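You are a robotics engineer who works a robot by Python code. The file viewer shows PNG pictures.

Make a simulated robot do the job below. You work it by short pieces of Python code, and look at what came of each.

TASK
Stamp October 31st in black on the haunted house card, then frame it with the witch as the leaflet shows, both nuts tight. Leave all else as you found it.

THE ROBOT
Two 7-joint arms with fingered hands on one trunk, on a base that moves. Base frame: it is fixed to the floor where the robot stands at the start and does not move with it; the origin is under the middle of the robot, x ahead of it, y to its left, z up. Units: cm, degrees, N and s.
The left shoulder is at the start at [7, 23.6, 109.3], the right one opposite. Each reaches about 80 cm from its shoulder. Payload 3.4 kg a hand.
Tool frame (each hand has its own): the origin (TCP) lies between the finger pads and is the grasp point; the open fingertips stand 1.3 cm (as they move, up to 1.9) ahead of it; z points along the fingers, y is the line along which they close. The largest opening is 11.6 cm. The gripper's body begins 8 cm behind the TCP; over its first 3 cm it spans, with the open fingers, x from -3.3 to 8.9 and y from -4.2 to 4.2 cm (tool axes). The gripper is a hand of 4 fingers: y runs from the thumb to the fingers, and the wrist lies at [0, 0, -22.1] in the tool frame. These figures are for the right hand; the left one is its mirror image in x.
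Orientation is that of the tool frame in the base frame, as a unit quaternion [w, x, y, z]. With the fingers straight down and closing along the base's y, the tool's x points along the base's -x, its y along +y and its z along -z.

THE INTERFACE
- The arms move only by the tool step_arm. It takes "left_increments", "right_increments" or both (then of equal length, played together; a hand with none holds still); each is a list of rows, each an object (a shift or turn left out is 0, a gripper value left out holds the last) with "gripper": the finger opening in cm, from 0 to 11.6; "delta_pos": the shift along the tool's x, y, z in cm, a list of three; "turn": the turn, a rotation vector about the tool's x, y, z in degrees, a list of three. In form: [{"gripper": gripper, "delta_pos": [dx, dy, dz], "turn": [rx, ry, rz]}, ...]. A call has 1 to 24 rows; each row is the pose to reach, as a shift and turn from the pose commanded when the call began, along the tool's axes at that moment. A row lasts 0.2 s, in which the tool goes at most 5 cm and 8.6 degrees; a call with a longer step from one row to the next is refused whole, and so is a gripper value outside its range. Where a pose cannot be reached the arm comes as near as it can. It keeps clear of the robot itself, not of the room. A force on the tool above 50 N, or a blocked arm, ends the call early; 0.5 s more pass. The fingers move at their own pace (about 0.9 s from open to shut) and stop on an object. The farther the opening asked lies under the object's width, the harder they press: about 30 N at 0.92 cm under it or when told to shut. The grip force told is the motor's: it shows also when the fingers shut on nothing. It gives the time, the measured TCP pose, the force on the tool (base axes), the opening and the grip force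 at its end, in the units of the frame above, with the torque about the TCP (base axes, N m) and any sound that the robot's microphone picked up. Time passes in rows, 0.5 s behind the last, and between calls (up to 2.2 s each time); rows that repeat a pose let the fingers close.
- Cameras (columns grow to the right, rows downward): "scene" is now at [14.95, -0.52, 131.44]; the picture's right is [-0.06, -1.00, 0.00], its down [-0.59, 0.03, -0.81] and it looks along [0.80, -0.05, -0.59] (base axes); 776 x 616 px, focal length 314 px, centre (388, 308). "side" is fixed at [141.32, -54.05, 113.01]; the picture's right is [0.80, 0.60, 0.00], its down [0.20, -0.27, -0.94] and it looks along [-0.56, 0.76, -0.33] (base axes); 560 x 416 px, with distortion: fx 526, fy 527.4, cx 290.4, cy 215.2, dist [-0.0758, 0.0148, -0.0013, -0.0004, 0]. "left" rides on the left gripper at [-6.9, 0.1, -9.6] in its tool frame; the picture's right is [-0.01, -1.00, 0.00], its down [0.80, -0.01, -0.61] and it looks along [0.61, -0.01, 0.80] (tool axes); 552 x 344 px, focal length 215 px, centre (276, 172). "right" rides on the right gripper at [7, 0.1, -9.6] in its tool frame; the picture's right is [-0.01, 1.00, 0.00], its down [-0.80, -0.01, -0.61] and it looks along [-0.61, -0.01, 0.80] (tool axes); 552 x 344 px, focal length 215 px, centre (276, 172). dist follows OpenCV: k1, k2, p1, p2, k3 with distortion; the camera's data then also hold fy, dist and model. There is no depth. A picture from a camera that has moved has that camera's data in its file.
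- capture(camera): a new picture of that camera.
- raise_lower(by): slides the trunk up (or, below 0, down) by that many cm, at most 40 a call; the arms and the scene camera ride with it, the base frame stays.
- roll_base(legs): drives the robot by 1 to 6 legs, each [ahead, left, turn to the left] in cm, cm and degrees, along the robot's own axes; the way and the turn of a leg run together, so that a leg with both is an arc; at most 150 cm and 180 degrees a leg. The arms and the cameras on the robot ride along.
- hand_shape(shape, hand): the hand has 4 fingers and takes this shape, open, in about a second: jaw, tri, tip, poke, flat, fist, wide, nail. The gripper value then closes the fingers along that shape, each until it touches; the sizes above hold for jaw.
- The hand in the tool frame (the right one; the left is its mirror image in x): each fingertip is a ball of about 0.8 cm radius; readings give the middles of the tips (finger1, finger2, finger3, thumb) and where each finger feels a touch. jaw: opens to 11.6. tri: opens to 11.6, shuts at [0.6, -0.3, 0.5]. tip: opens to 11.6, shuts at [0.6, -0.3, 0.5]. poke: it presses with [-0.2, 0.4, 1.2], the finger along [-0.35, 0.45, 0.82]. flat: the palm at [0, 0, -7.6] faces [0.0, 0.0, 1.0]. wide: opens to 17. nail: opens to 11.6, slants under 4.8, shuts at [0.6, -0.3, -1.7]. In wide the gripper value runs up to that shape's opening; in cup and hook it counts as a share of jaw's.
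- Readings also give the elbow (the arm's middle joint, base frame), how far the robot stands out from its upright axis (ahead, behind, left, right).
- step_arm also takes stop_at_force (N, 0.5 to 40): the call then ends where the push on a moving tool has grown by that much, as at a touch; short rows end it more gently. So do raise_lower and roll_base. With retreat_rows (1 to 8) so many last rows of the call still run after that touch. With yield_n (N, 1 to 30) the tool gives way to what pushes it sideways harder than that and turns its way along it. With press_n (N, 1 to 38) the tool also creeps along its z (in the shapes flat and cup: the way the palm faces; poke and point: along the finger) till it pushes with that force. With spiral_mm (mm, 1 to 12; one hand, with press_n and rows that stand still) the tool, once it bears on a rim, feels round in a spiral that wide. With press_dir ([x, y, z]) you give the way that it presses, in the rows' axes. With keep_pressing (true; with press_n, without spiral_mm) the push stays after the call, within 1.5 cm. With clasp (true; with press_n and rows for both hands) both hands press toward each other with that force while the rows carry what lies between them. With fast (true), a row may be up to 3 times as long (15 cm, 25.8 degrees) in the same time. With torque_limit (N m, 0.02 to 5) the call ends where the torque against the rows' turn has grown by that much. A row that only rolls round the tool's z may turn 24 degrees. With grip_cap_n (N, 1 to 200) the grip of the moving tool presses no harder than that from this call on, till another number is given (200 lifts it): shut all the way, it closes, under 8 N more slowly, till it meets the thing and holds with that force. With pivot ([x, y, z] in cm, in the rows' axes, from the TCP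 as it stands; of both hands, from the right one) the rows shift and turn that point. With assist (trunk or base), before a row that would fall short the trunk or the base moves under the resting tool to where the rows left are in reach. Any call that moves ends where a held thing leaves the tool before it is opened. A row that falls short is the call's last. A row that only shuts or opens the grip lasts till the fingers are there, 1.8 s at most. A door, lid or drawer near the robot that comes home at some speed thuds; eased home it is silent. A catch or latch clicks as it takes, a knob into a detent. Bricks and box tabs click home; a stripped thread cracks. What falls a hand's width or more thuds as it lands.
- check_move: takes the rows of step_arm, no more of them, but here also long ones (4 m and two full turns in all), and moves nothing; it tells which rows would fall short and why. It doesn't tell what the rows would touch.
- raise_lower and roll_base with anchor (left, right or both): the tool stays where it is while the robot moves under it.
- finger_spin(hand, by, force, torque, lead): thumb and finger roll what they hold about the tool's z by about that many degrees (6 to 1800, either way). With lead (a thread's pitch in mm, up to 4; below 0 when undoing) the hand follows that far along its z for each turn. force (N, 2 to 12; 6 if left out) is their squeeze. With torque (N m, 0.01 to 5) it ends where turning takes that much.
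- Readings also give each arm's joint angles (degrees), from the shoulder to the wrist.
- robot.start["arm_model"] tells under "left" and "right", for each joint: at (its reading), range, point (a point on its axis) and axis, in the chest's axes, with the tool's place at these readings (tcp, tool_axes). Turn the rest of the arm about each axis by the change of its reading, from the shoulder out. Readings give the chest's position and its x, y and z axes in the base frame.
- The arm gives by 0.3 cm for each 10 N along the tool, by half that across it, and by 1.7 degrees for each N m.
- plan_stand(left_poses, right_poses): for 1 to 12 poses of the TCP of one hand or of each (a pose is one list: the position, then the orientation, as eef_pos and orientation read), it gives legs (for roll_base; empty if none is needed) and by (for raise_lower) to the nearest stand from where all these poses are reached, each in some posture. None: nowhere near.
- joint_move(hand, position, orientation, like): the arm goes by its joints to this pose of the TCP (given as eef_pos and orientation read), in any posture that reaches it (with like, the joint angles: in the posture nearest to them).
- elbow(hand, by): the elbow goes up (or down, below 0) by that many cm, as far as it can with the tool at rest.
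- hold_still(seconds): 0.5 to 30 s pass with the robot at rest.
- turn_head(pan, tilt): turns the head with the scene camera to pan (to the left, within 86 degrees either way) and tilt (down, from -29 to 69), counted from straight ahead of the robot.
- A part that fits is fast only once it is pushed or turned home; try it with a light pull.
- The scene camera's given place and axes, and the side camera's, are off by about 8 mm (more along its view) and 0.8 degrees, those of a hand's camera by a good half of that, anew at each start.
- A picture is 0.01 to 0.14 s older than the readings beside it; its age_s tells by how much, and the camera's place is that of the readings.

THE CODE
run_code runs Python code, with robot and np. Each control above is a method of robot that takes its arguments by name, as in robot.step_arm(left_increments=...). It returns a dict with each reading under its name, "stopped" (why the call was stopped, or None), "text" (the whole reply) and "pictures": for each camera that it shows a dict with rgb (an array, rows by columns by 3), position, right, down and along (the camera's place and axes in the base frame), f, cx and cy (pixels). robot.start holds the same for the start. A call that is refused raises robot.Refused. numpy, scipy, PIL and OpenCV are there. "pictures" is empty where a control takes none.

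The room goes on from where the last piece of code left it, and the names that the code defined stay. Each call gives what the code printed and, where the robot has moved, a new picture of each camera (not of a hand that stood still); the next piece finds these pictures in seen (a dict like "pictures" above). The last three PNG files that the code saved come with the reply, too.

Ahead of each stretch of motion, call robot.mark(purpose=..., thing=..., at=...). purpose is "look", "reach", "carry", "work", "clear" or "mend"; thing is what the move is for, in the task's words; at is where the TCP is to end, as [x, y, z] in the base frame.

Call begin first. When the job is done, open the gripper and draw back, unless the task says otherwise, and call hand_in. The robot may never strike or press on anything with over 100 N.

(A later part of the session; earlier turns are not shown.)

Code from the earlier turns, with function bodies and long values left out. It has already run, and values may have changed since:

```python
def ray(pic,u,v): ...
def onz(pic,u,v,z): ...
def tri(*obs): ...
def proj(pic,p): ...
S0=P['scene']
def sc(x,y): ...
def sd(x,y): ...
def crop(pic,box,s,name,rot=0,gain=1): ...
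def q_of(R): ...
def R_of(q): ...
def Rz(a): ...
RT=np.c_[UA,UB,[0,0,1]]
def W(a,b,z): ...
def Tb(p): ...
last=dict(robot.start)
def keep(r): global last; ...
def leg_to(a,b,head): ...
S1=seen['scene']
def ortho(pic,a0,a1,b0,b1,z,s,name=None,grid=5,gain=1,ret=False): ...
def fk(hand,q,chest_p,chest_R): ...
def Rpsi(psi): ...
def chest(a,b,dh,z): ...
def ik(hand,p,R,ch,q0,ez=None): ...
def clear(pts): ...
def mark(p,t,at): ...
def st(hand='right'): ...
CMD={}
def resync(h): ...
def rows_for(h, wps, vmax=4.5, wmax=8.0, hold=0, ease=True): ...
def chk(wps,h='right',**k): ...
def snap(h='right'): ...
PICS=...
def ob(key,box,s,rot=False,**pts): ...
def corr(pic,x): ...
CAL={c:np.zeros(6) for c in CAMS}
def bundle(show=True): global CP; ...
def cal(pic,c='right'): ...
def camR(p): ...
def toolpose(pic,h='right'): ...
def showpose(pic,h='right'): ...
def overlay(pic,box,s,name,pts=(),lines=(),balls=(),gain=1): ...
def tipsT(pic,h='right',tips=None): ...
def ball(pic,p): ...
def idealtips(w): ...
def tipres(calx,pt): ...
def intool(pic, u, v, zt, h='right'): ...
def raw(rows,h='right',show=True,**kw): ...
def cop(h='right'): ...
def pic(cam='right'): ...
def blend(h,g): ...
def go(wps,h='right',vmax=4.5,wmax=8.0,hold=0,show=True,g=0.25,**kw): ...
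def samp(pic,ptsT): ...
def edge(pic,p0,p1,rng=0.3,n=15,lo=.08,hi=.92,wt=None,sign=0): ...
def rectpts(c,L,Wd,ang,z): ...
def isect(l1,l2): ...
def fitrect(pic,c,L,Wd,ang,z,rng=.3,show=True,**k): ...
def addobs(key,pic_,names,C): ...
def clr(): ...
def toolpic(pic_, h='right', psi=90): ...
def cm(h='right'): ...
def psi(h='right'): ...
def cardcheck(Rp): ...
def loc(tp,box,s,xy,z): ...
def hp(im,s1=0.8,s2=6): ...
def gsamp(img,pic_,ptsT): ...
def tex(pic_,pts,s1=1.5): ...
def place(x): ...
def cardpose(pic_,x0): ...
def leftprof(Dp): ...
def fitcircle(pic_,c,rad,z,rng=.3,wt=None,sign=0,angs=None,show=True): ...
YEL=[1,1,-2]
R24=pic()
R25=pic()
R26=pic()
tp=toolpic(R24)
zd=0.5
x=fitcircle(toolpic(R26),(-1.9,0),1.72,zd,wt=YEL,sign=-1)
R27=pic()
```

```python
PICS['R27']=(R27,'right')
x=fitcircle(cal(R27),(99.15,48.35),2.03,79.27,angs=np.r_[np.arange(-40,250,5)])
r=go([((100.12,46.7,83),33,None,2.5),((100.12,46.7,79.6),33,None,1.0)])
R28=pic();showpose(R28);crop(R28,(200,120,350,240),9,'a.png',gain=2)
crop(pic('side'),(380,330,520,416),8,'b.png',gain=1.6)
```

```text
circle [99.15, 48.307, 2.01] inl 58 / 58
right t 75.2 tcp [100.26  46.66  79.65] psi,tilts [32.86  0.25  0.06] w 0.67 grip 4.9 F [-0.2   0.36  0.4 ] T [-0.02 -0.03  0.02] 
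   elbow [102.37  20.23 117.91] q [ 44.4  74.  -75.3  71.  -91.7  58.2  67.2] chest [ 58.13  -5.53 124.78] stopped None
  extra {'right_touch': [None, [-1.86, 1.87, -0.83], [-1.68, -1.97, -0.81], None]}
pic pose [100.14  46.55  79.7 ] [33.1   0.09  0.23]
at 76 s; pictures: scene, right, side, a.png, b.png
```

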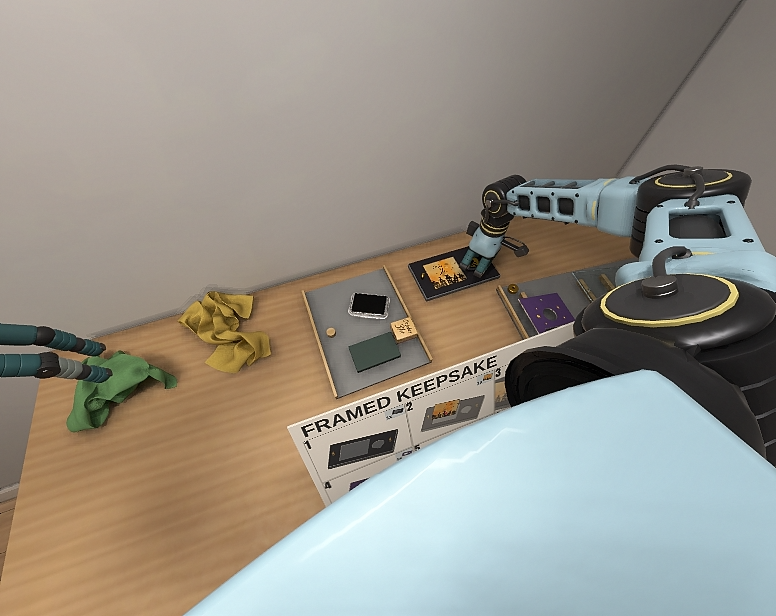

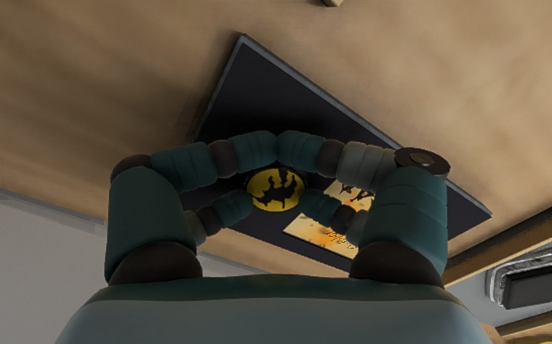

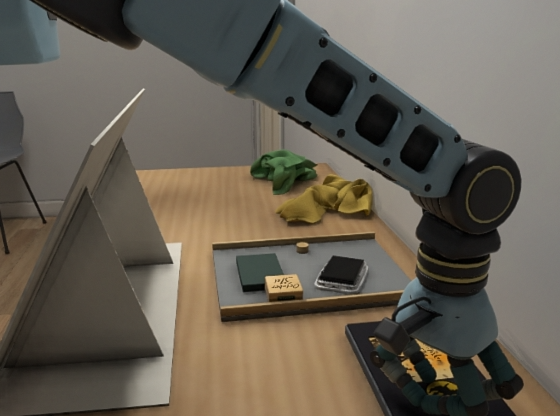

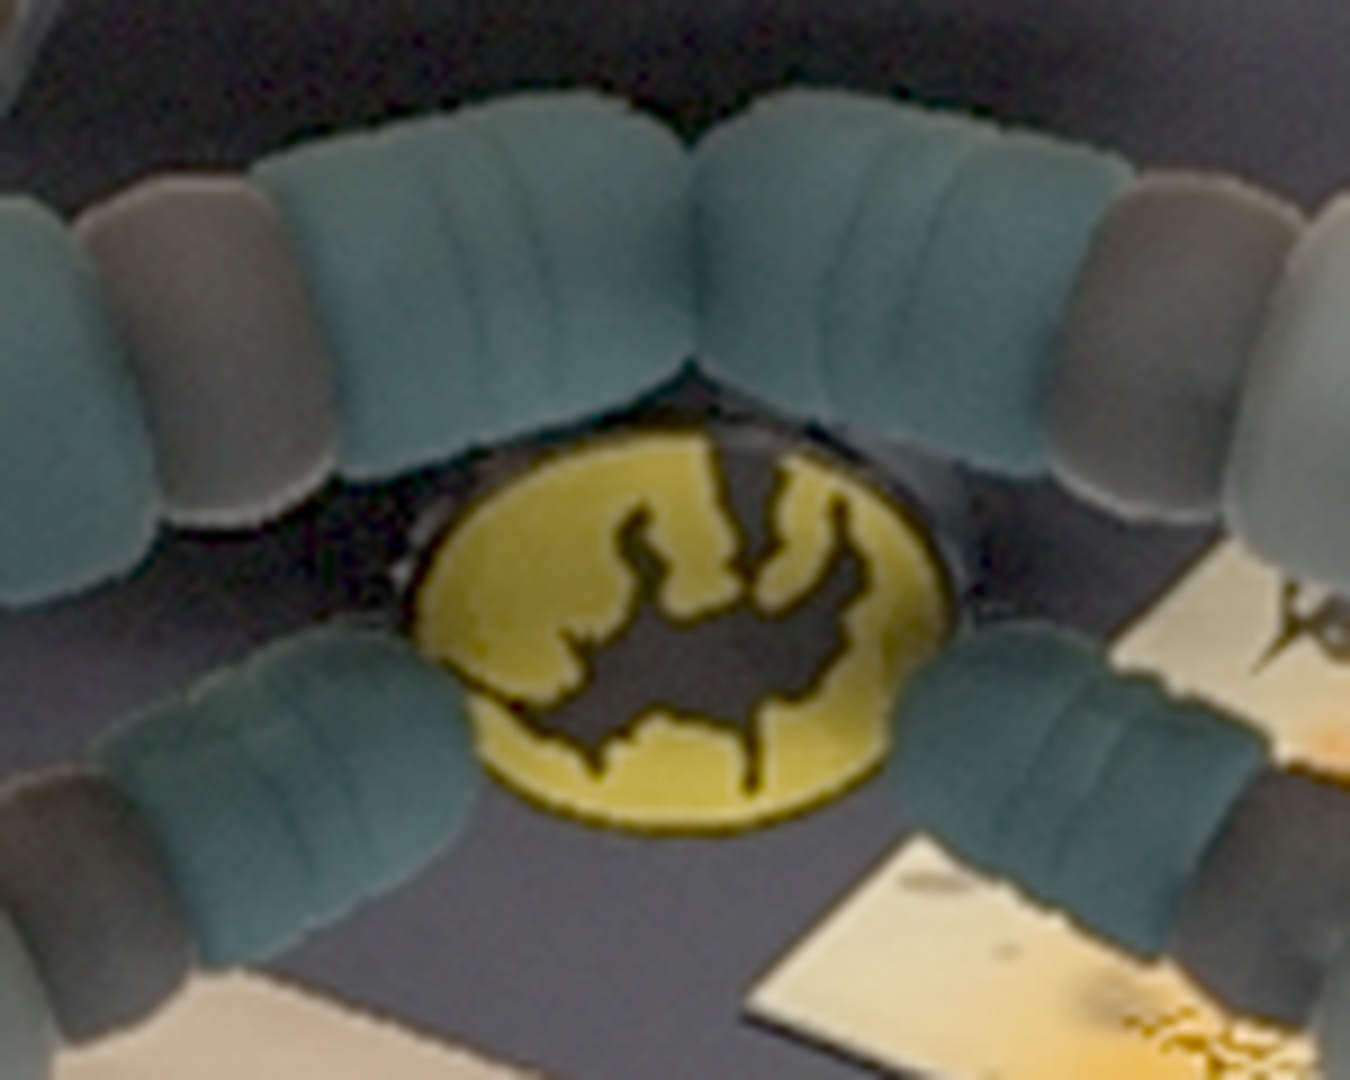

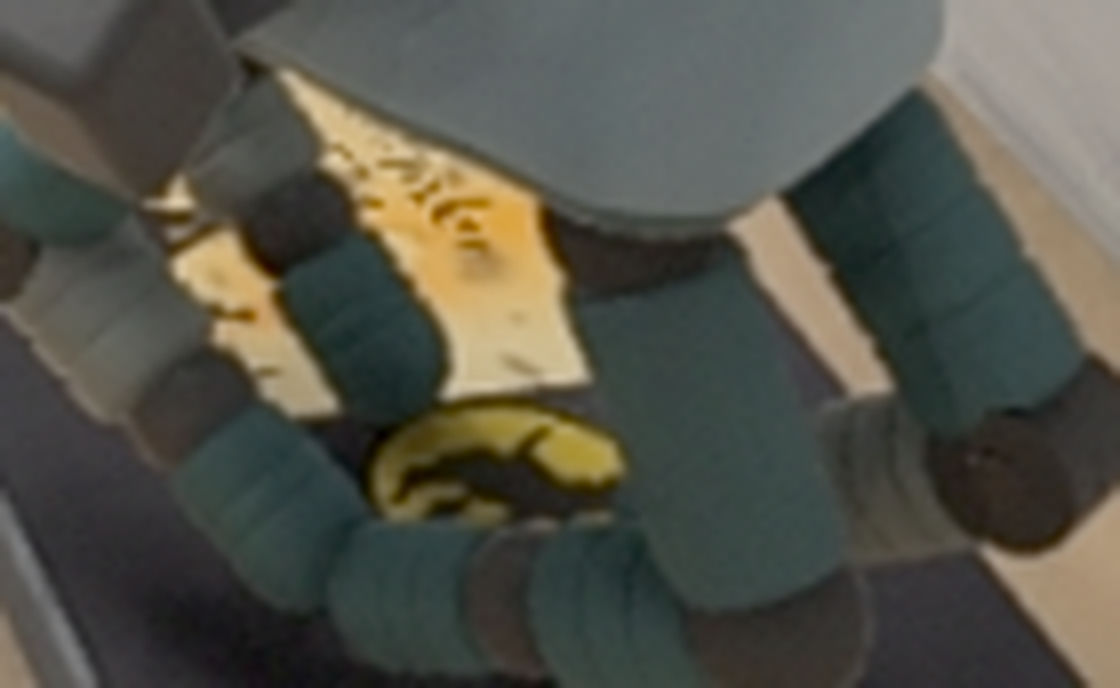

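```python
PICS['R28']=(R28,'right')
FR=rectpts((94.33,48.2),20.6,11.4,-0.1,79.27)
def show_e(n,e): print(n,e[0][:2],e[1][:2],e[2])
for nm,p_ in (('27',R27),('28',R28)):
    print(nm,Tb(cal(p_)['position']))
    ortho(cal(p_),82,107,40,56,79.27,55,'a.png' if nm=='27' else 'b.png',grid=2,gain=1.8)
p_=cal(R27)
show_e('near',edge(p_,FR[0],FR[1],.3,lo=.05,hi=.7,wt=[1,1,1],sign=1));show_e('right',edge(p_,FR[1],FR[2],.3,lo=.3,hi=.95,wt=[1,1,1],sign=1))
p_=cal(R28)
show_e('near',edge(p_,FR[0],FR[1],.3,lo=.55,hi=.97,wt=[1,1,1],sign=1));show_e('right',edge(p_,FR[1],FR[2],.3,lo=.03,hi=.4,wt=[1,1,1],sign=1));show_e('far',edge(p_,FR[2],FR[3],.5,lo=.25,hi=.55,wt=[1,1,1],sign=1))
```

```text
27 [97.83 41.35 94.21]
28 [103.96  40.7   89.82]
near [84.02 42.63] [104.62  42.58] 13
right [104.62  42.48] [104.66  53.88] 15
near [84.02 42.47] [104.62  42.43] 15
right [104.44  42.48] [104.47  53.88] 14
far [104.64  54.  ] [84.04 54.06] 15
at 76 s; pictures: a.png, b.png
```

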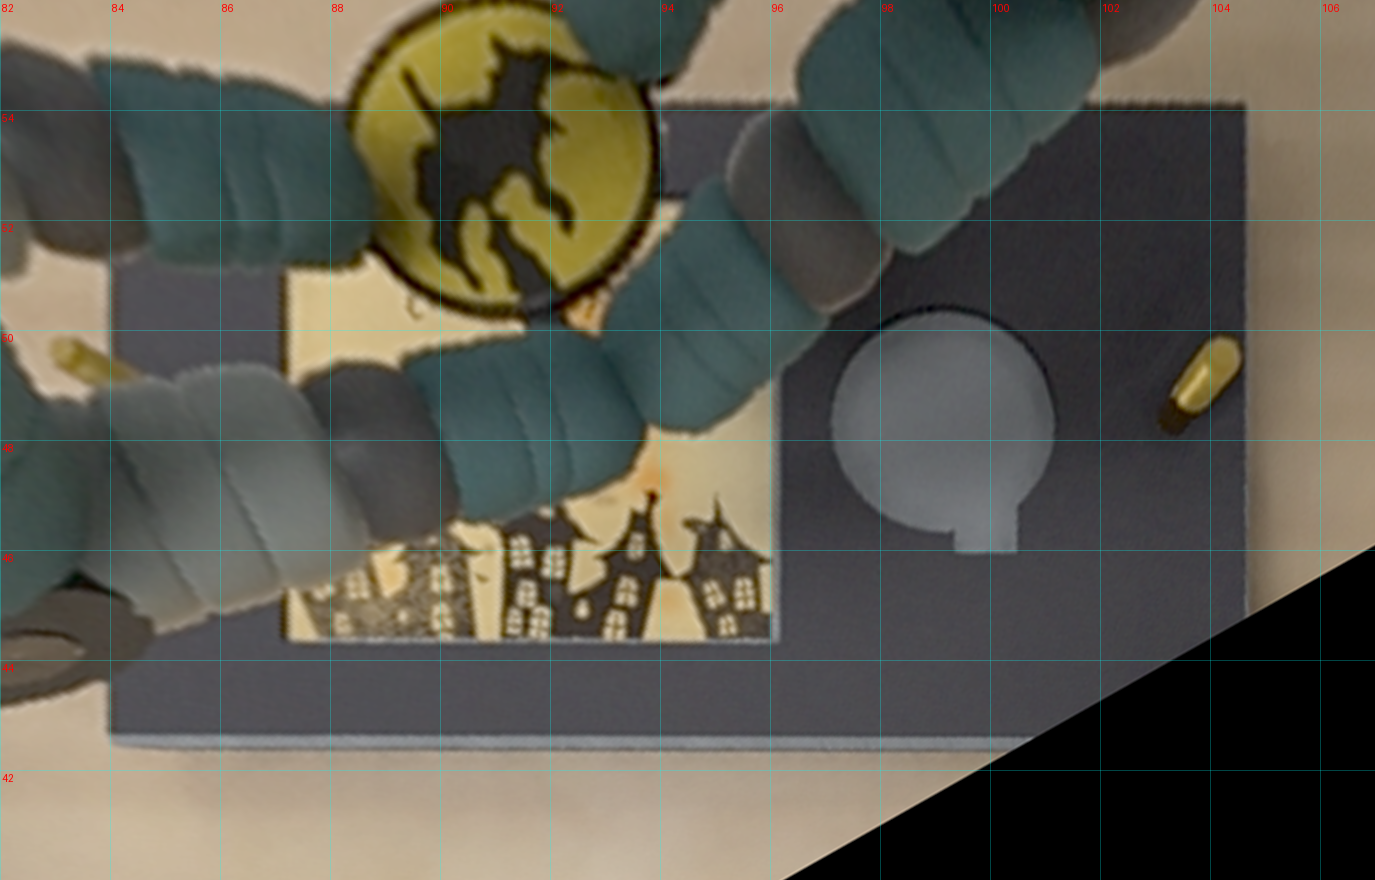

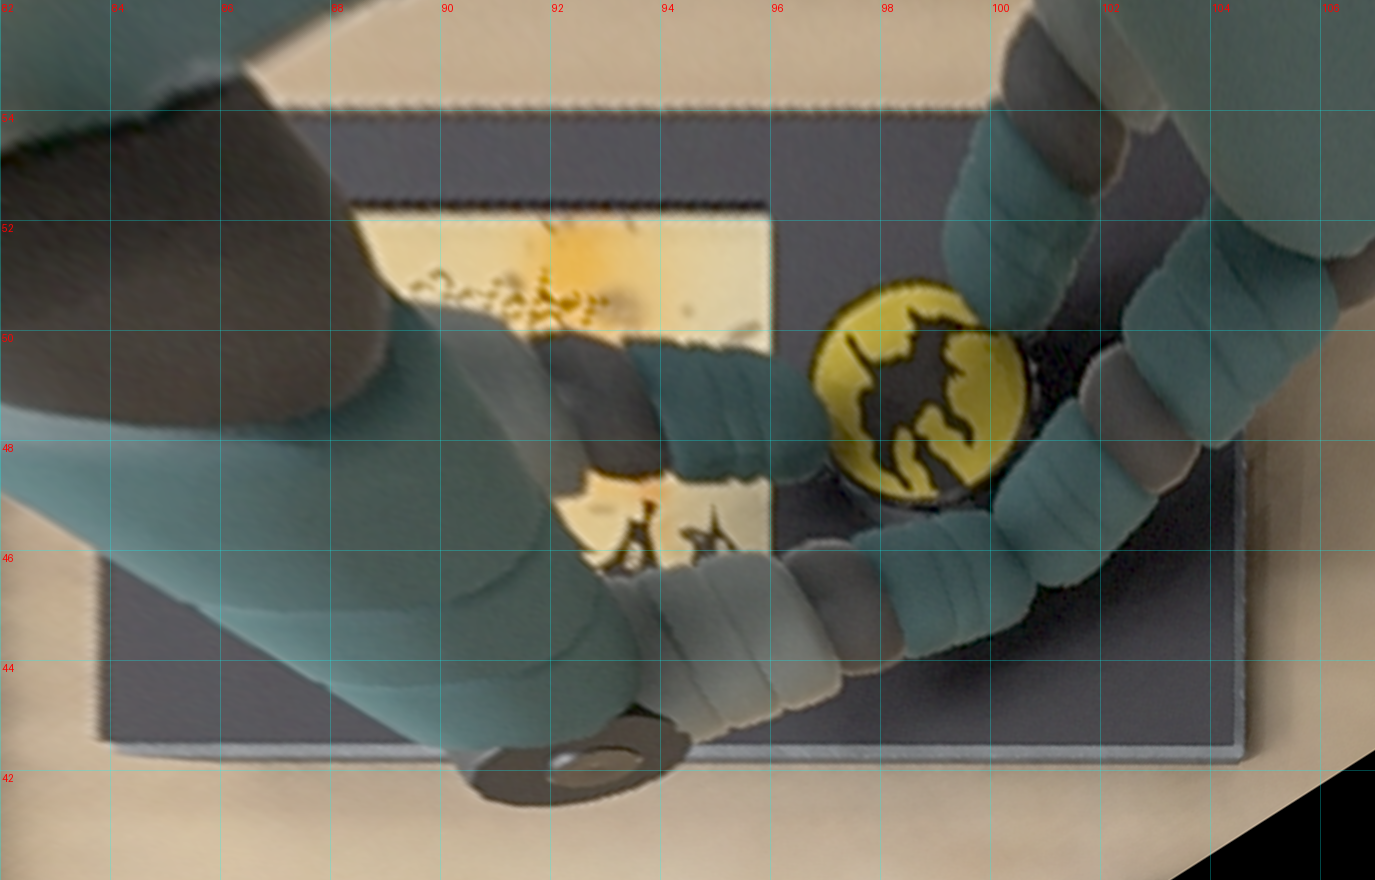

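```python
x=fitcircle(cal(R28),(99.1,48.15),1.73,79.70+0.54,wt=YEL,sign=-1)
d=np.array([99.02,48.22])-x[:2];print(d)
c=cm()
if np.linalg.norm(d)<0.4:
    r=go([((c[0]+d[0],c[1]+d[1],79.2),psi(),None),((c[0]+d[0],c[1]+d[1],78.6),psi(),None)],vmax=.2,g=0,stop_at_force=2)
    R29=pic();showpose(R29)
    p_=cal(R29)
    show_e('near',edge(p_,FR[0],FR[1],.3,lo=.55,hi=.97,wt=[1,1,1],sign=1));show_e('right',edge(p_,FR[1],FR[2],.3,lo=.03,hi=.4,wt=[1,1,1],sign=1));show_e('far',edge(p_,FR[2],FR[3],.5,lo=.25,hi=.55,wt=[1,1,1],sign=1))
    x=fitcircle(p_,(99.1,48.15),1.73,Tb(toolpose(R29)[0])[2]+0.54,wt=YEL,sign=-1)
    crop(R29,(200,120,350,240),9,'a.png',gain=2)
```

```text
circle [99.192, 48.117, 1.751] inl 47 / 60
[-0.17  0.1 ]
right t 79.6 tcp [99.97 46.74 78.78] psi,tilts [32.86  0.18  0.15] w 0.67 grip 5.0 F [ 0.14 -0.    1.2 ] T [0.08 0.02 0.  ] 
   elbow [101.48  21.28 117.69] q [ 43.9  72.3 -75.4  69.2 -91.8  57.4  67. ] chest [ 58.1   -5.56 124.79] stopped None
  extra {'right_touch': [None, [-1.85, 1.9, -0.79], [-1.76, -1.84, -0.85], None]}
pic pose [99.94 46.76 78.85] [33.    0.21  0.24]
near [84.02 42.57] [104.62  42.48] 15
right [104.53  42.48] [104.56  53.88] 15
far [104.64  54.12] [84.04 54.23] 15
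circle [98.994, 48.346, 1.763] inl 46 / 60
at 80 s; pictures: scene, right, side, a.png
```

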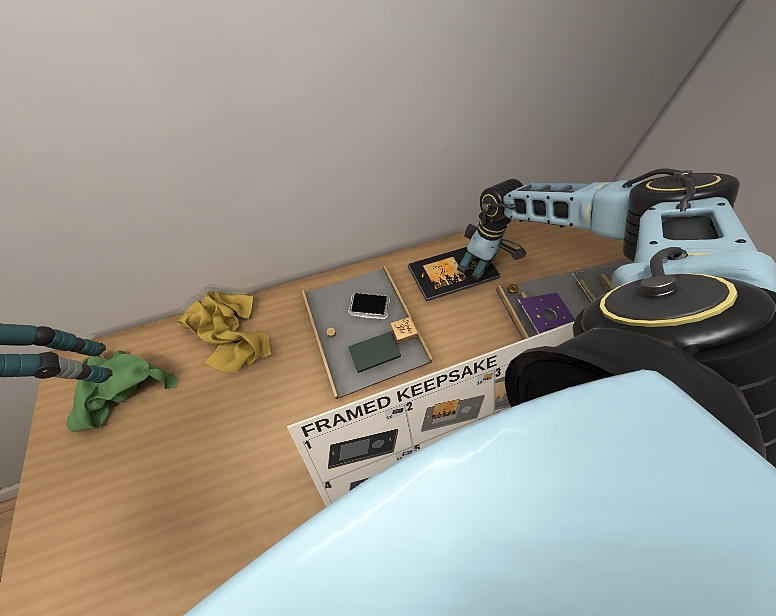

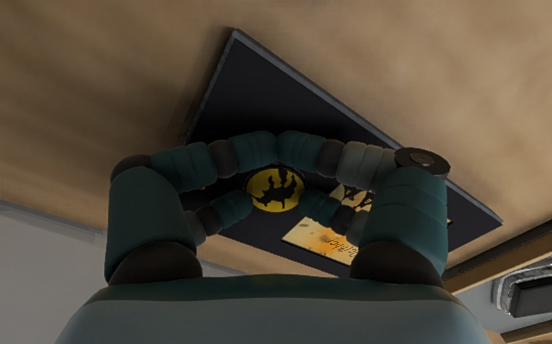

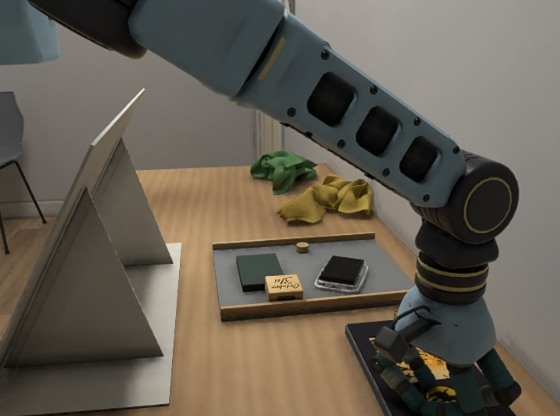

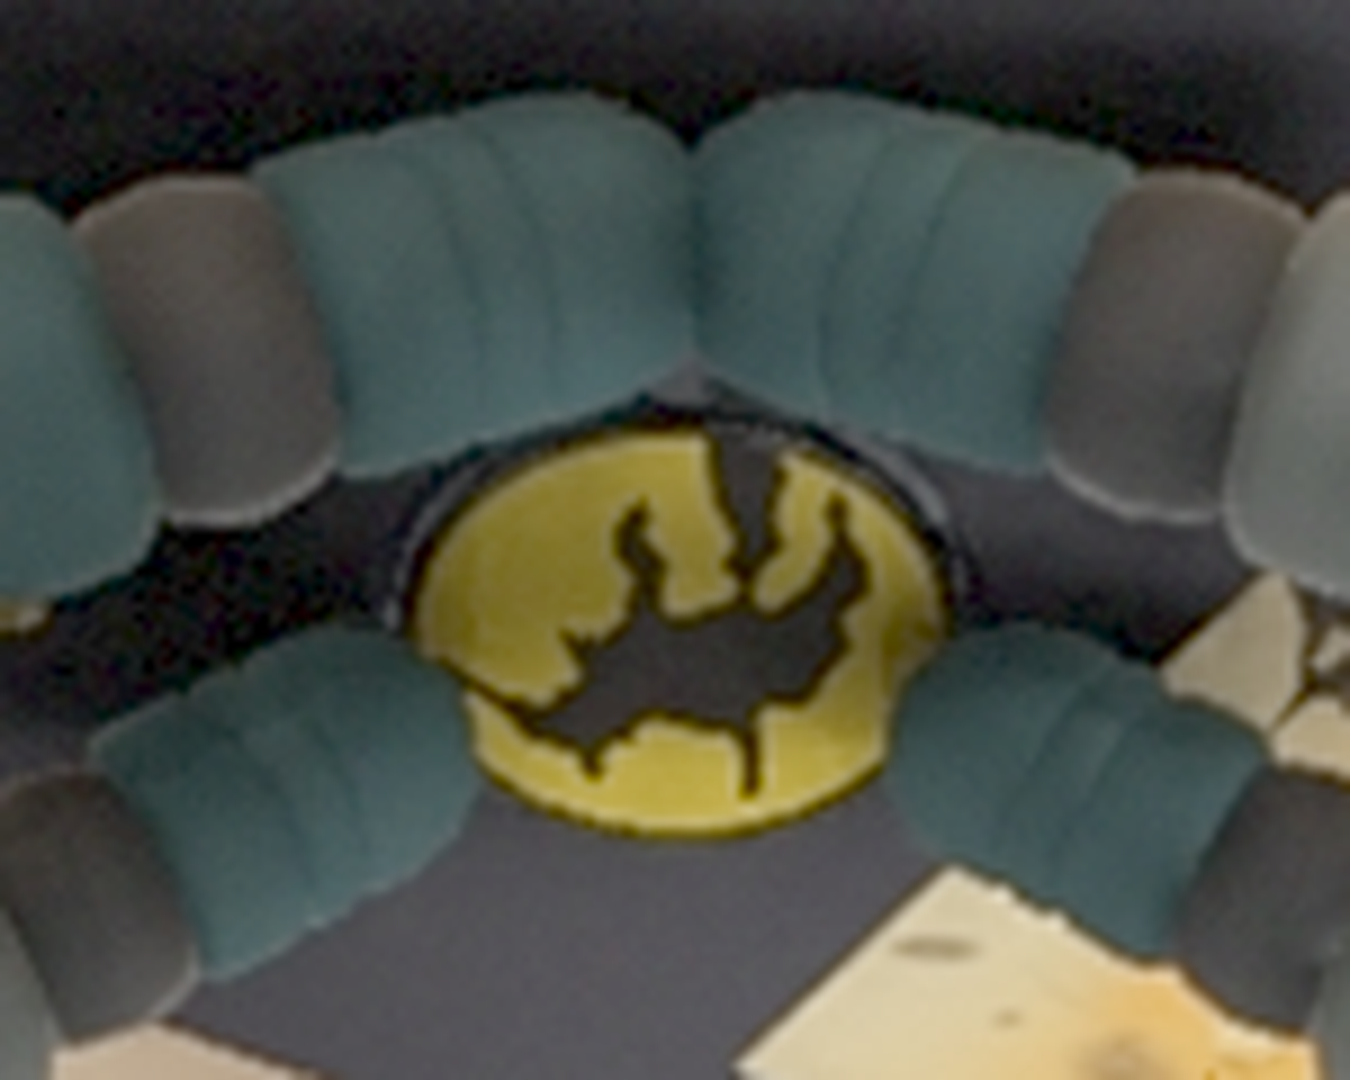

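```python
mark('clear','witch disc',(100.0,46.75,81.5))
r=raw([dict(gripper=2.4,delta_pos=[0.02,-0.06,-0.1]),dict(gripper=4.0,delta_pos=[0.02,-0.06,-0.2]),dict(gripper=4.0,delta_pos=[0.02,-0.06,-0.2]),dict(gripper=4.2,delta_pos=[0.02,-0.06,-1.2]),dict(gripper=4.4,delta_pos=[0.02,-0.06,-3.0])])
R30=pic();showpose(R30);crop(R30,(200,100,350,220),9,'a.png',gain=2)
ortho(cal(R30),95.5,105.5,43,53,79.27,90,'b.png',grid=0,gain=1.8)
crop(pic('side'),(380,330,520,416),8,'c.png',gain=1.6)
```

```text
right t 81.5 tcp [99.84 46.94 81.69] psi,tilts [32.86  0.16 -0.01] w 4.35 grip 0.0 F [-0.22 -0.35  0.2 ] T [ 0.01  0.01 -0.03] 
   elbow [102.72  19.93 118.87] q [ 45.6  76.  -74.3  74.3 -92.4  60.6  68.8] chest [ 58.13  -5.52 124.78] stopped None
pic pose [99.86 46.79 81.62] [33.07  0.17  0.11]
at 81 s; pictures: scene, right, side, a.png, b.png, c.png
```

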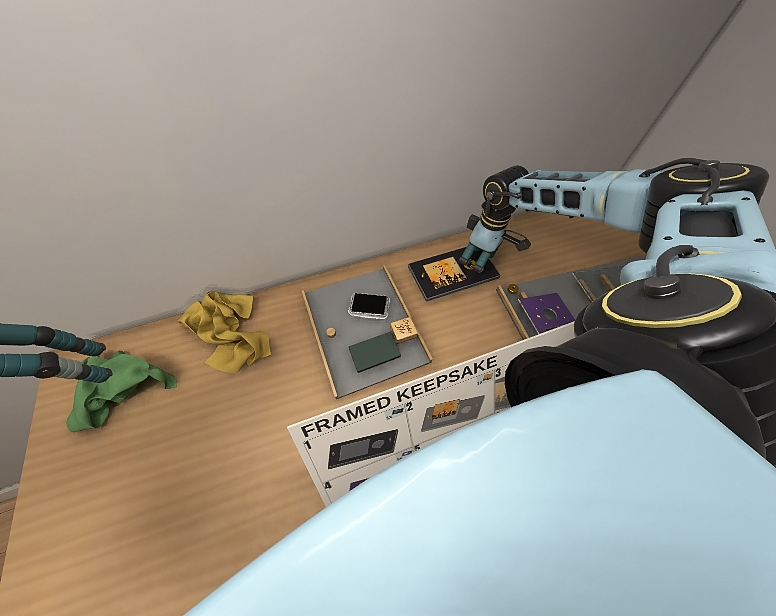

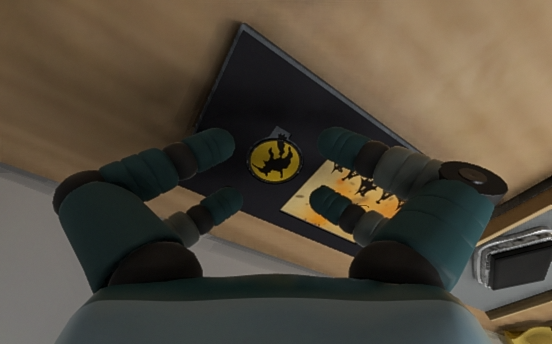

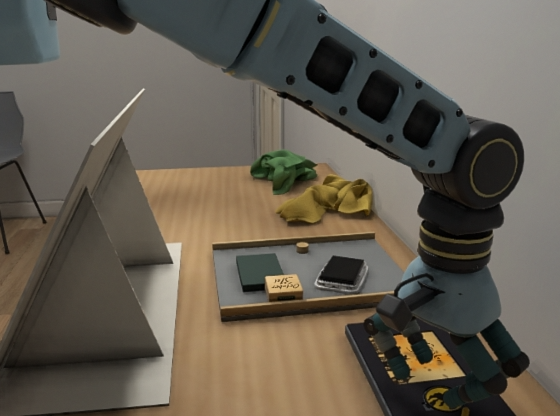

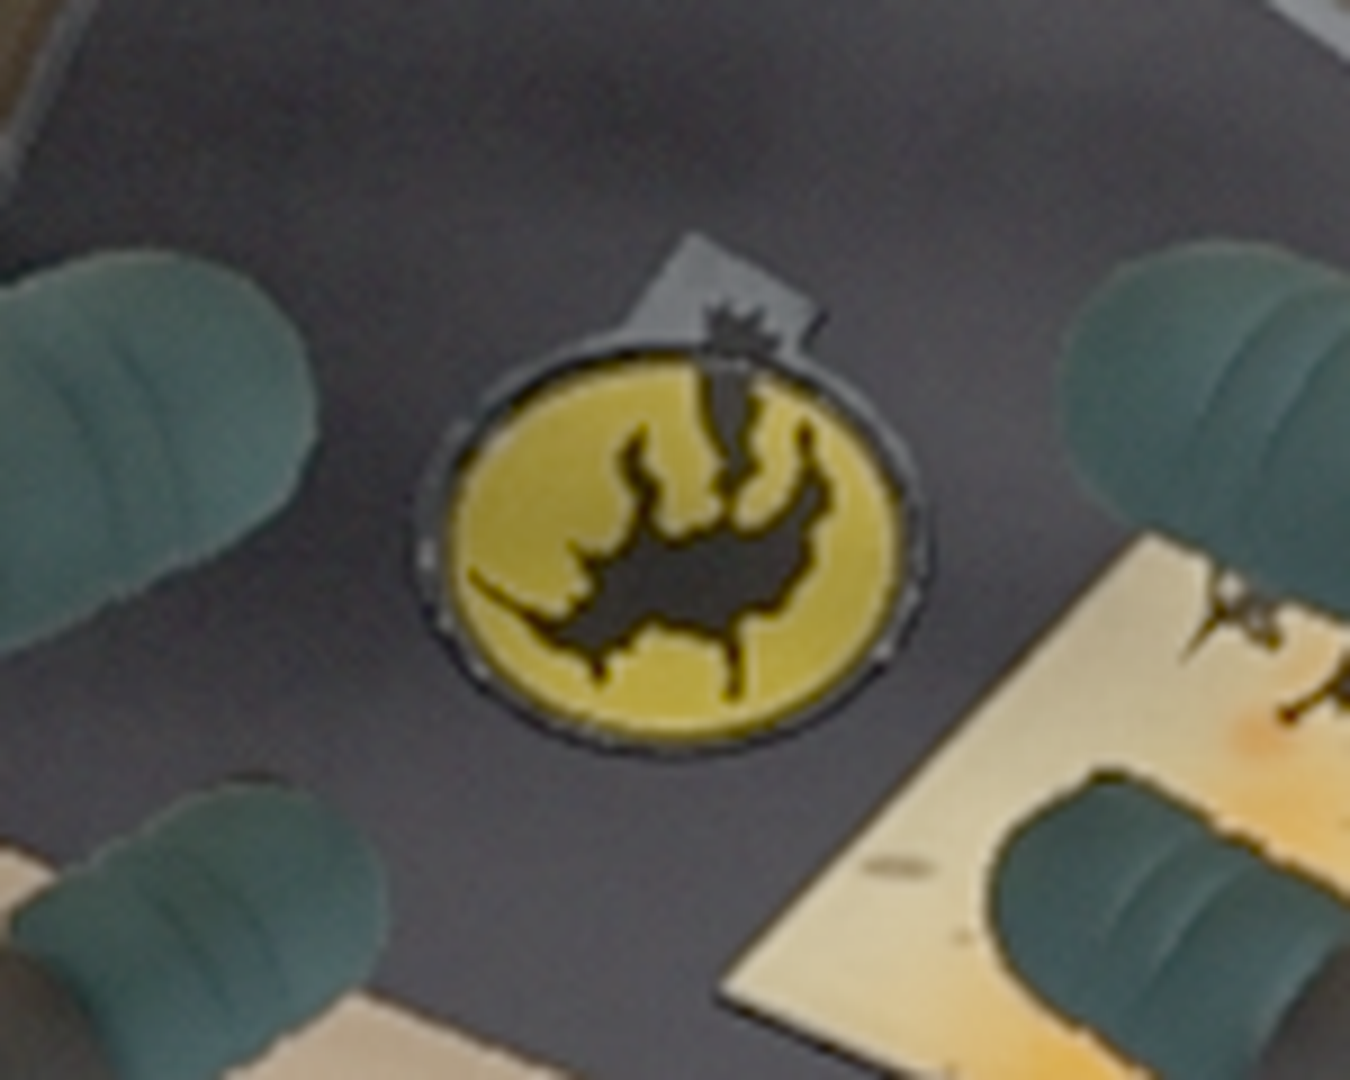

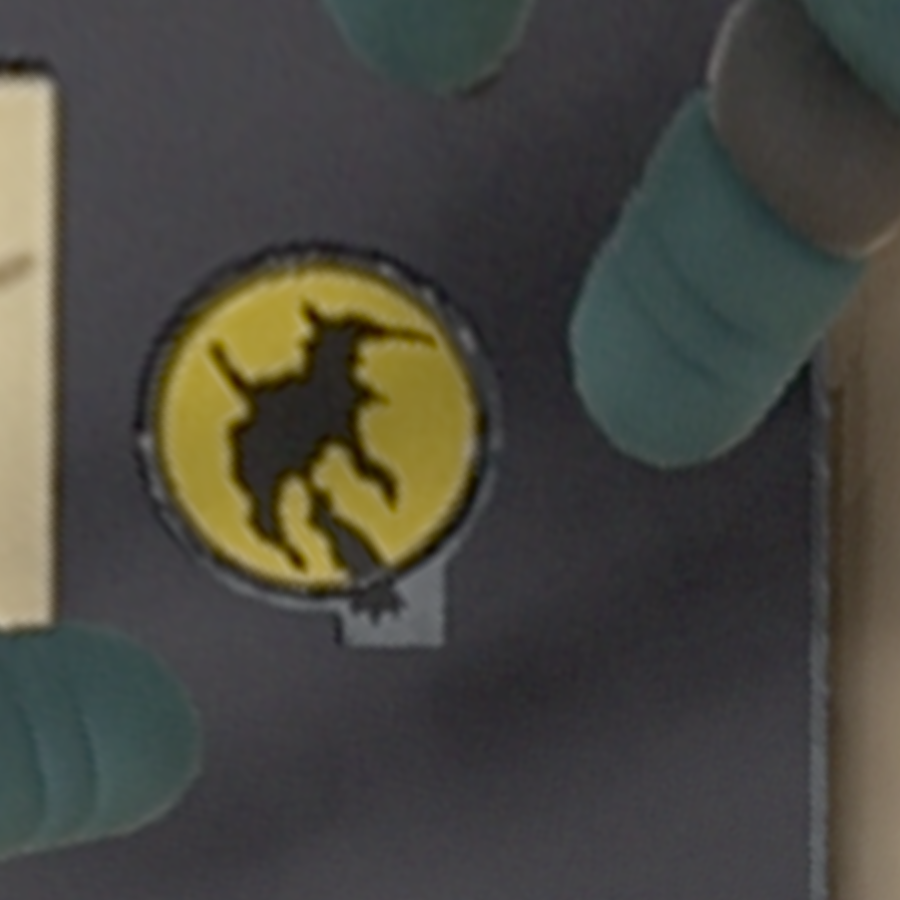

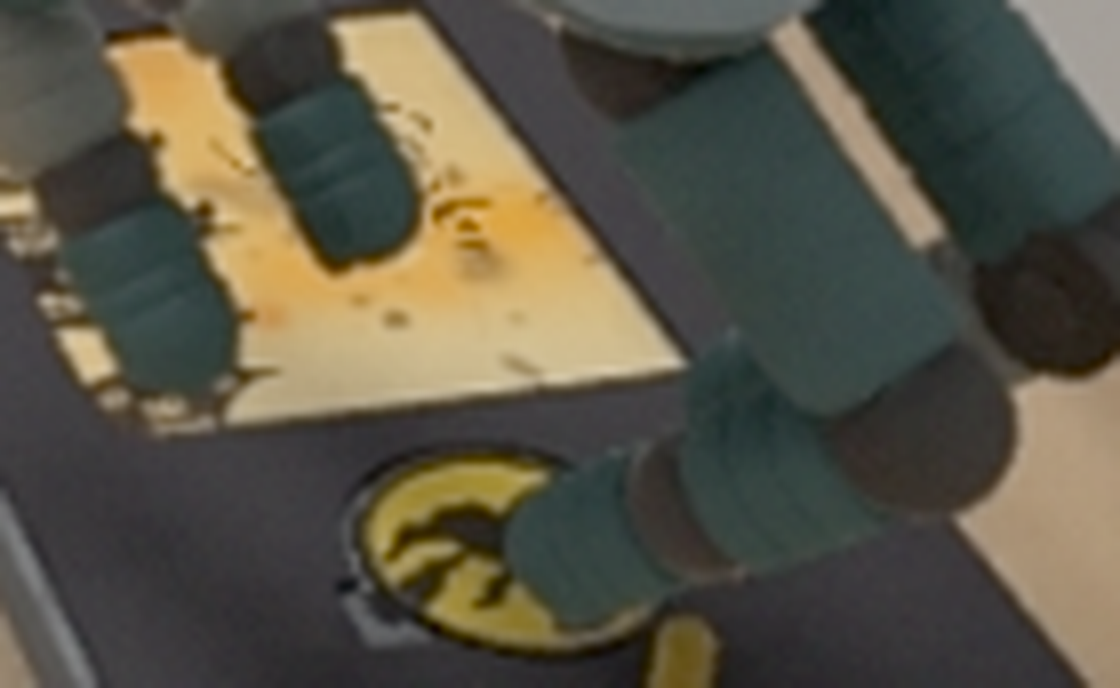

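```python
CMD['right']=[W(99.86,46.87,81.66),Rpsi(33.0),4.4]
S0c=corr(S0,CAL['scene']);S1c=corr(S1,CAL['scene'])
crop(S0,(480,0,700,420),2.5,'a.png',gain=1.2);crop(S1,(540,460,776,616),5,'b.png',gain=1.3)
def azi(p_,u,v):
    o,d=ray(p_,u,v);o=Tb(o);d=d@RT;return o[:2],d[:2]/np.linalg.norm(d[:2])
print(azi(S0c,590,140),azi(S0c,630,20),azi(S0c,503,395));print(azi(S1c,600,592),azi(S1c,760,492))
```

```text
(array([  9.52, -20.48]), array([0.99, 0.17])) (array([  9.52, -20.48]), array([0.99, 0.17])) (array([  9.52, -20.48]), array([0.99, 0.16]))
(array([ 68.87, -17.69]), array([0.95, 0.31])) (array([ 68.87, -17.69]), array([0.95, 0.3 ]))
at 81 s; pictures: a.png, b.png
```

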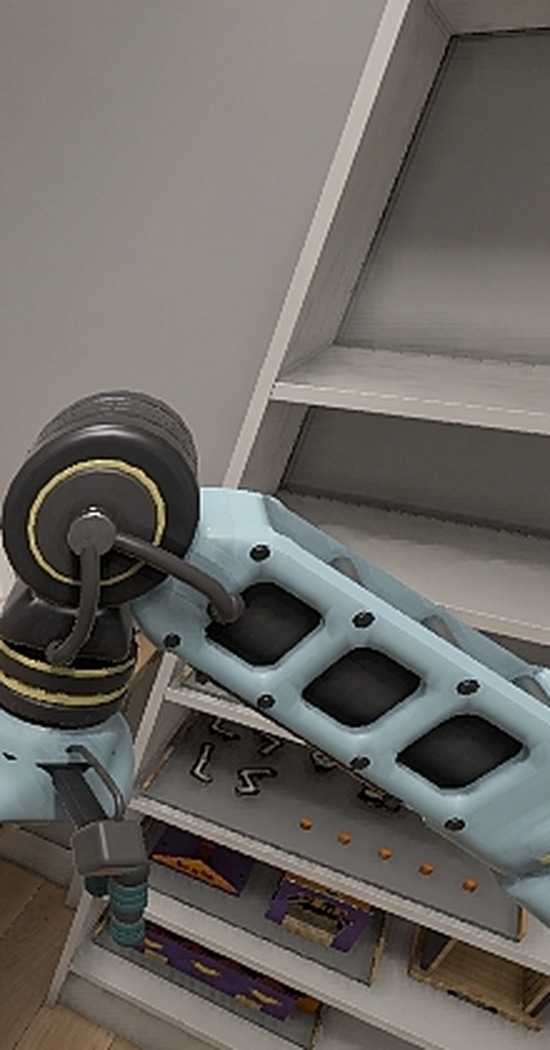

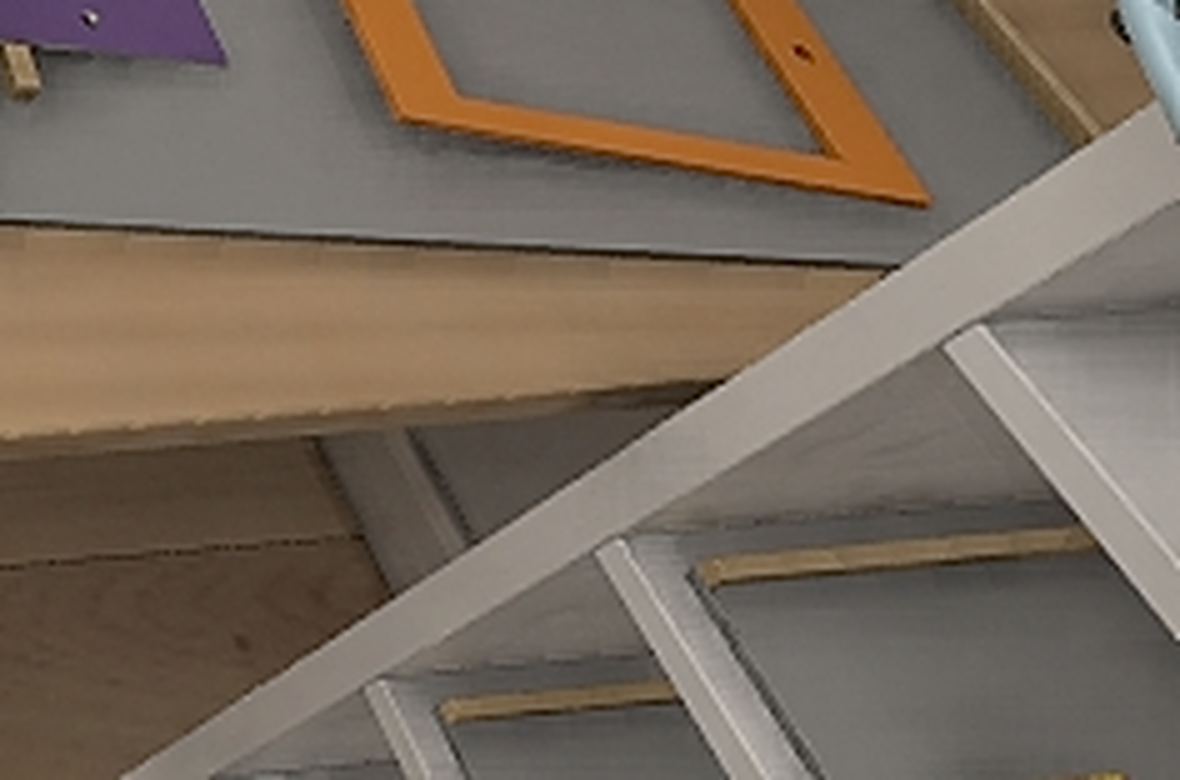

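```python
def vline(a1,a2):
    s=np.linalg.solve(np.c_[a1[1],-a2[1]],a2[0]-a1[0]);return a1[0]+s[0]*a1[1]
print(vline(azi(S0c,480+300/2.5,255/2.5),azi(S1c,540+720/5,460+382/5)), vline(azi(S0c,480+388/2.5,0),azi(S1c,540+125/5,460+778/5)))
print('foot',Tb(onz(S0c,480+47/2.5,1005/2.5,0)))
SH=np.array([121.5,-1.0])
def clear2(pts):
    P_=Tb(pts);best=99
    for A,B in ((P_[1],P_[3]),(P_[3],P_[5])):
        for s in np.linspace(0,1,15):
            p=A+(B-A)*s; best=min(best,np.hypot(max(SH[0]-p[0],0),max(p[1]-SH[1],0)))
    return round(best,1)
qn=np.array(last['right_joint angles'])
for stand in ((66,-5.5,14.5),(68,-5.5,25),(71,-5.5,25),(68,-5.5,32)):
  ch=chest(*stand,124.6);print(stand)
  for n,(a,b,z,ps) in dict(mat=(108.5,23.5,80,180),pane=(129.5,29.5,80,80),front=(129,13.5,80.5,80),frontup=(129,13.5,86,80),frame=(94.3,48.2,80,90)).items():
    out=[]
    for ez in (114,119,124):
        q,e,pts=ik('right',W(a,b,z),Rpsi(ps),ch,qn,ez);out.append('e%.1f %s L%.0f S%.0f'%(e,Tb(pts[3]).round(),clear(pts),clear2(pts)))
    print('  ',n,' | '.join(out),q.round())
```

```text
[120.75  -0.9 ] [120.76  -1.  ]
foot [121.41  -1.13   0.  ]
(66, -5.5, 14.5)
   mat e0.0 [110.  -5. 114.] L14 S12 | e0.0 [113.  -1. 119.] L14 S9 | e0.0 [114.   3. 124.] L15 S8 [  82.  116. -132.  117. -114.   46.  -67.]
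   pane e0.0 [114.  12. 122.] L21 S15 | e0.0 [114.  12. 122.] L21 S15 | e0.0 [114.  15. 123.] L21 S18 [ 10.  93. -75.  59. -40.  41. -32.]
   front e0.0 [109.  -6. 114.] L23 S5 | e0.0 [111.  -5. 119.] L23 S5 | e0.0 [113.  -2. 124.] L23 S5 [  85.  127. -133.   81.  -76.   44.  -29.]
   frontup e0.0 [109.  -8. 116.] L23 S5 | e0.0 [110.  -8. 119.] L23 S4 | e0.0 [112.  -6. 124.] L23 S4 [  87.  137. -120.   88.  -87.   58.  -26.]
   frame e0.0 [107.  23. 114.] L14 S28 | e0.0 [106.  26. 119.] L17 S30 | e0.0 [104.  29. 124.] L20 S32 [  95.   55. -143.   81.  -76.   43.   33.]
(68, -5.5, 25)
   mat e0.0 [111.  -2. 119.] L14 S11 | e0.0 [111.  -2. 119.] L14 S11 | e0.0 [113.   3. 124.] L14 S9 [  85.  135. -136.  120. -117.   46.  -71.]
   pane e0.0 [112.   8. 114.] L18 S13 | e0.0 [113.  10. 119.] L20 S13 | e0.0 [114.  15. 124.] L21 S18 [  77.  108. -140.   64.  -46.   40.  -32.]
   front e0.0 [110.  24. 124.] L20 S14 | e0.0 [110.  24. 124.] L20 S14 | e0.0 [110.  24. 124.] L20 S14 [ -65.   99.  -65.   80.   73.   43. -117.]
   frontup e0.1 [111.  -2. 127.] L22 S6 | e0.0 [111.  -2. 127.] L22 S6 | e0.0 [111.  -2. 127.] L22 S6 [  78.  147. -125.   88.  -75.   50.  -33.]
   frame e0.0 [108.  24. 114.] L15 S28 | e0.0 [108.  27. 119.] L18 S30 | e0.0 [106.  30. 124.] L20 S33 [ 100.   73. -145.   91.  -87.   44.   40.]
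(71, -5.5, 25)
   mat e0.0 [113.  -2. 118.] L14 S8 | e0.0 [114.  -1. 119.] L14 S8 | e0.0 [116.   4. 124.] L15 S7 [  85.  133. -138.  124. -123.   47.  -62.]
   pane e0.0 [115.   6. 114.] L19 S10 | e0.0 [116.   8. 119.] L20 S10 | e0.0 [117.  12. 124.] L21 S14 [  82.  115. -135.   74.  -65.   42.  -19.]
   front e0.0 [114.  -2. 124.] L22 S5 | e0.0 [114.  -2. 124.] L22 S5 | e0.0 [114.  -2. 124.] L22 S5 [  86.  147. -133.   89.  -85.   45.  -26.]
   frontup e0.0 [110.  28. 127.] L21 S14 | e0.0 [110.  28. 127.] L21 S14 | e0.0 [110.  28. 127.] L21 S14 [ -66.  112.  -74.   96.   84.   51. -126.]
   frame e0.0 [110.  25. 114.] L16 S28 | e0.0 [110.  28. 119.] L18 S30 | e0.0 [107.  31. 124.] L20 S32 [  98.   70. -144.   92.  -88.   44.   46.]
(68, -5.5, 32)
   mat e0.0 [110.   3. 124.] L14 S12 | e0.0 [110.   3. 124.] L14 S12 | e0.0 [110.   3. 124.] L14 S12 [  85.  147. -137.  118. -115.   45.  -78.]
   pane e0.0 [107.  28. 123.] L20 S30 | e0.0 [107.  28. 123.] L20 S30 | e0.0 [109.  25. 124.] L20 S28 [  36.   96. -140.   59.   22.   38.  -71.]
   front e0.0 [109.  25. 122.] L19 S14 | e0.0 [109.  25. 122.] L19 S14 | e0.0 [109.  25. 122.] L19 S14 [ -44.   89.  -93.   74. -104.  -48.   63.]
   frontup e0.1 [110.   3. 129.] L21 S9 | e0.0 [110.   3. 130.] L21 S9 | e0.0 [110.   3. 130.] L21 S9 [  72.  147. -135.   81.  -56.   42.  -46.]
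   frame e0.0 [107.  23. 114.] L14 S28 | e0.0 [108.  27. 119.] L17 S31 | e0.0 [106.  29. 123.] L19 S33 [ 56.  90. -98.  95. -95.  48.  40.]
at 81 s; pictures: none, as the robot has not moved
```

```python
SH=np.array([120.7,-0.9])
def clr():
    t,Rt,pts=fk('right',np.array(last['right_joint angles']),np.array(last['chest position']),np.array(last['chest axes']).T);return 'leaflet %.1f shelf %.1f'%(clear(pts),clear2(pts))
mark('reach','purple mat',(109,28.5,96))
r=go([((100,46,87),45,4.6,2.5),((109.5,29.5,97),175,4.6)],grip_cap_n=200)
print(clr());R31=pic();showpose(R31)
crop(R31,(60,0,500,200),3.2,'a.png',180,gain=1.3)
crop(pic('side'),(335,300,500,416),8,'b.png',gain=1.6)
```

```text
right t 86.0 tcp [109.52  29.42  96.79] psi,tilts [174.84   0.07   0.15] w 4.64 grip 0.1 F [ 1.05 -0.39 -0.1 ] T [0.   0.   0.04] 
   elbow [105.     2.65 132.98] q [ 53.9 125.2 -83.2 109.6 -77.5  61.7 -88. ] chest [ 58.07  -5.62 124.72] stopped None
leaflet 22.8 shelf 15.8
pic pose [109.52  29.3   96.87] [175.14  -0.06   0.15]
at 86 s; pictures: scene, right, side, a.png, b.png
```

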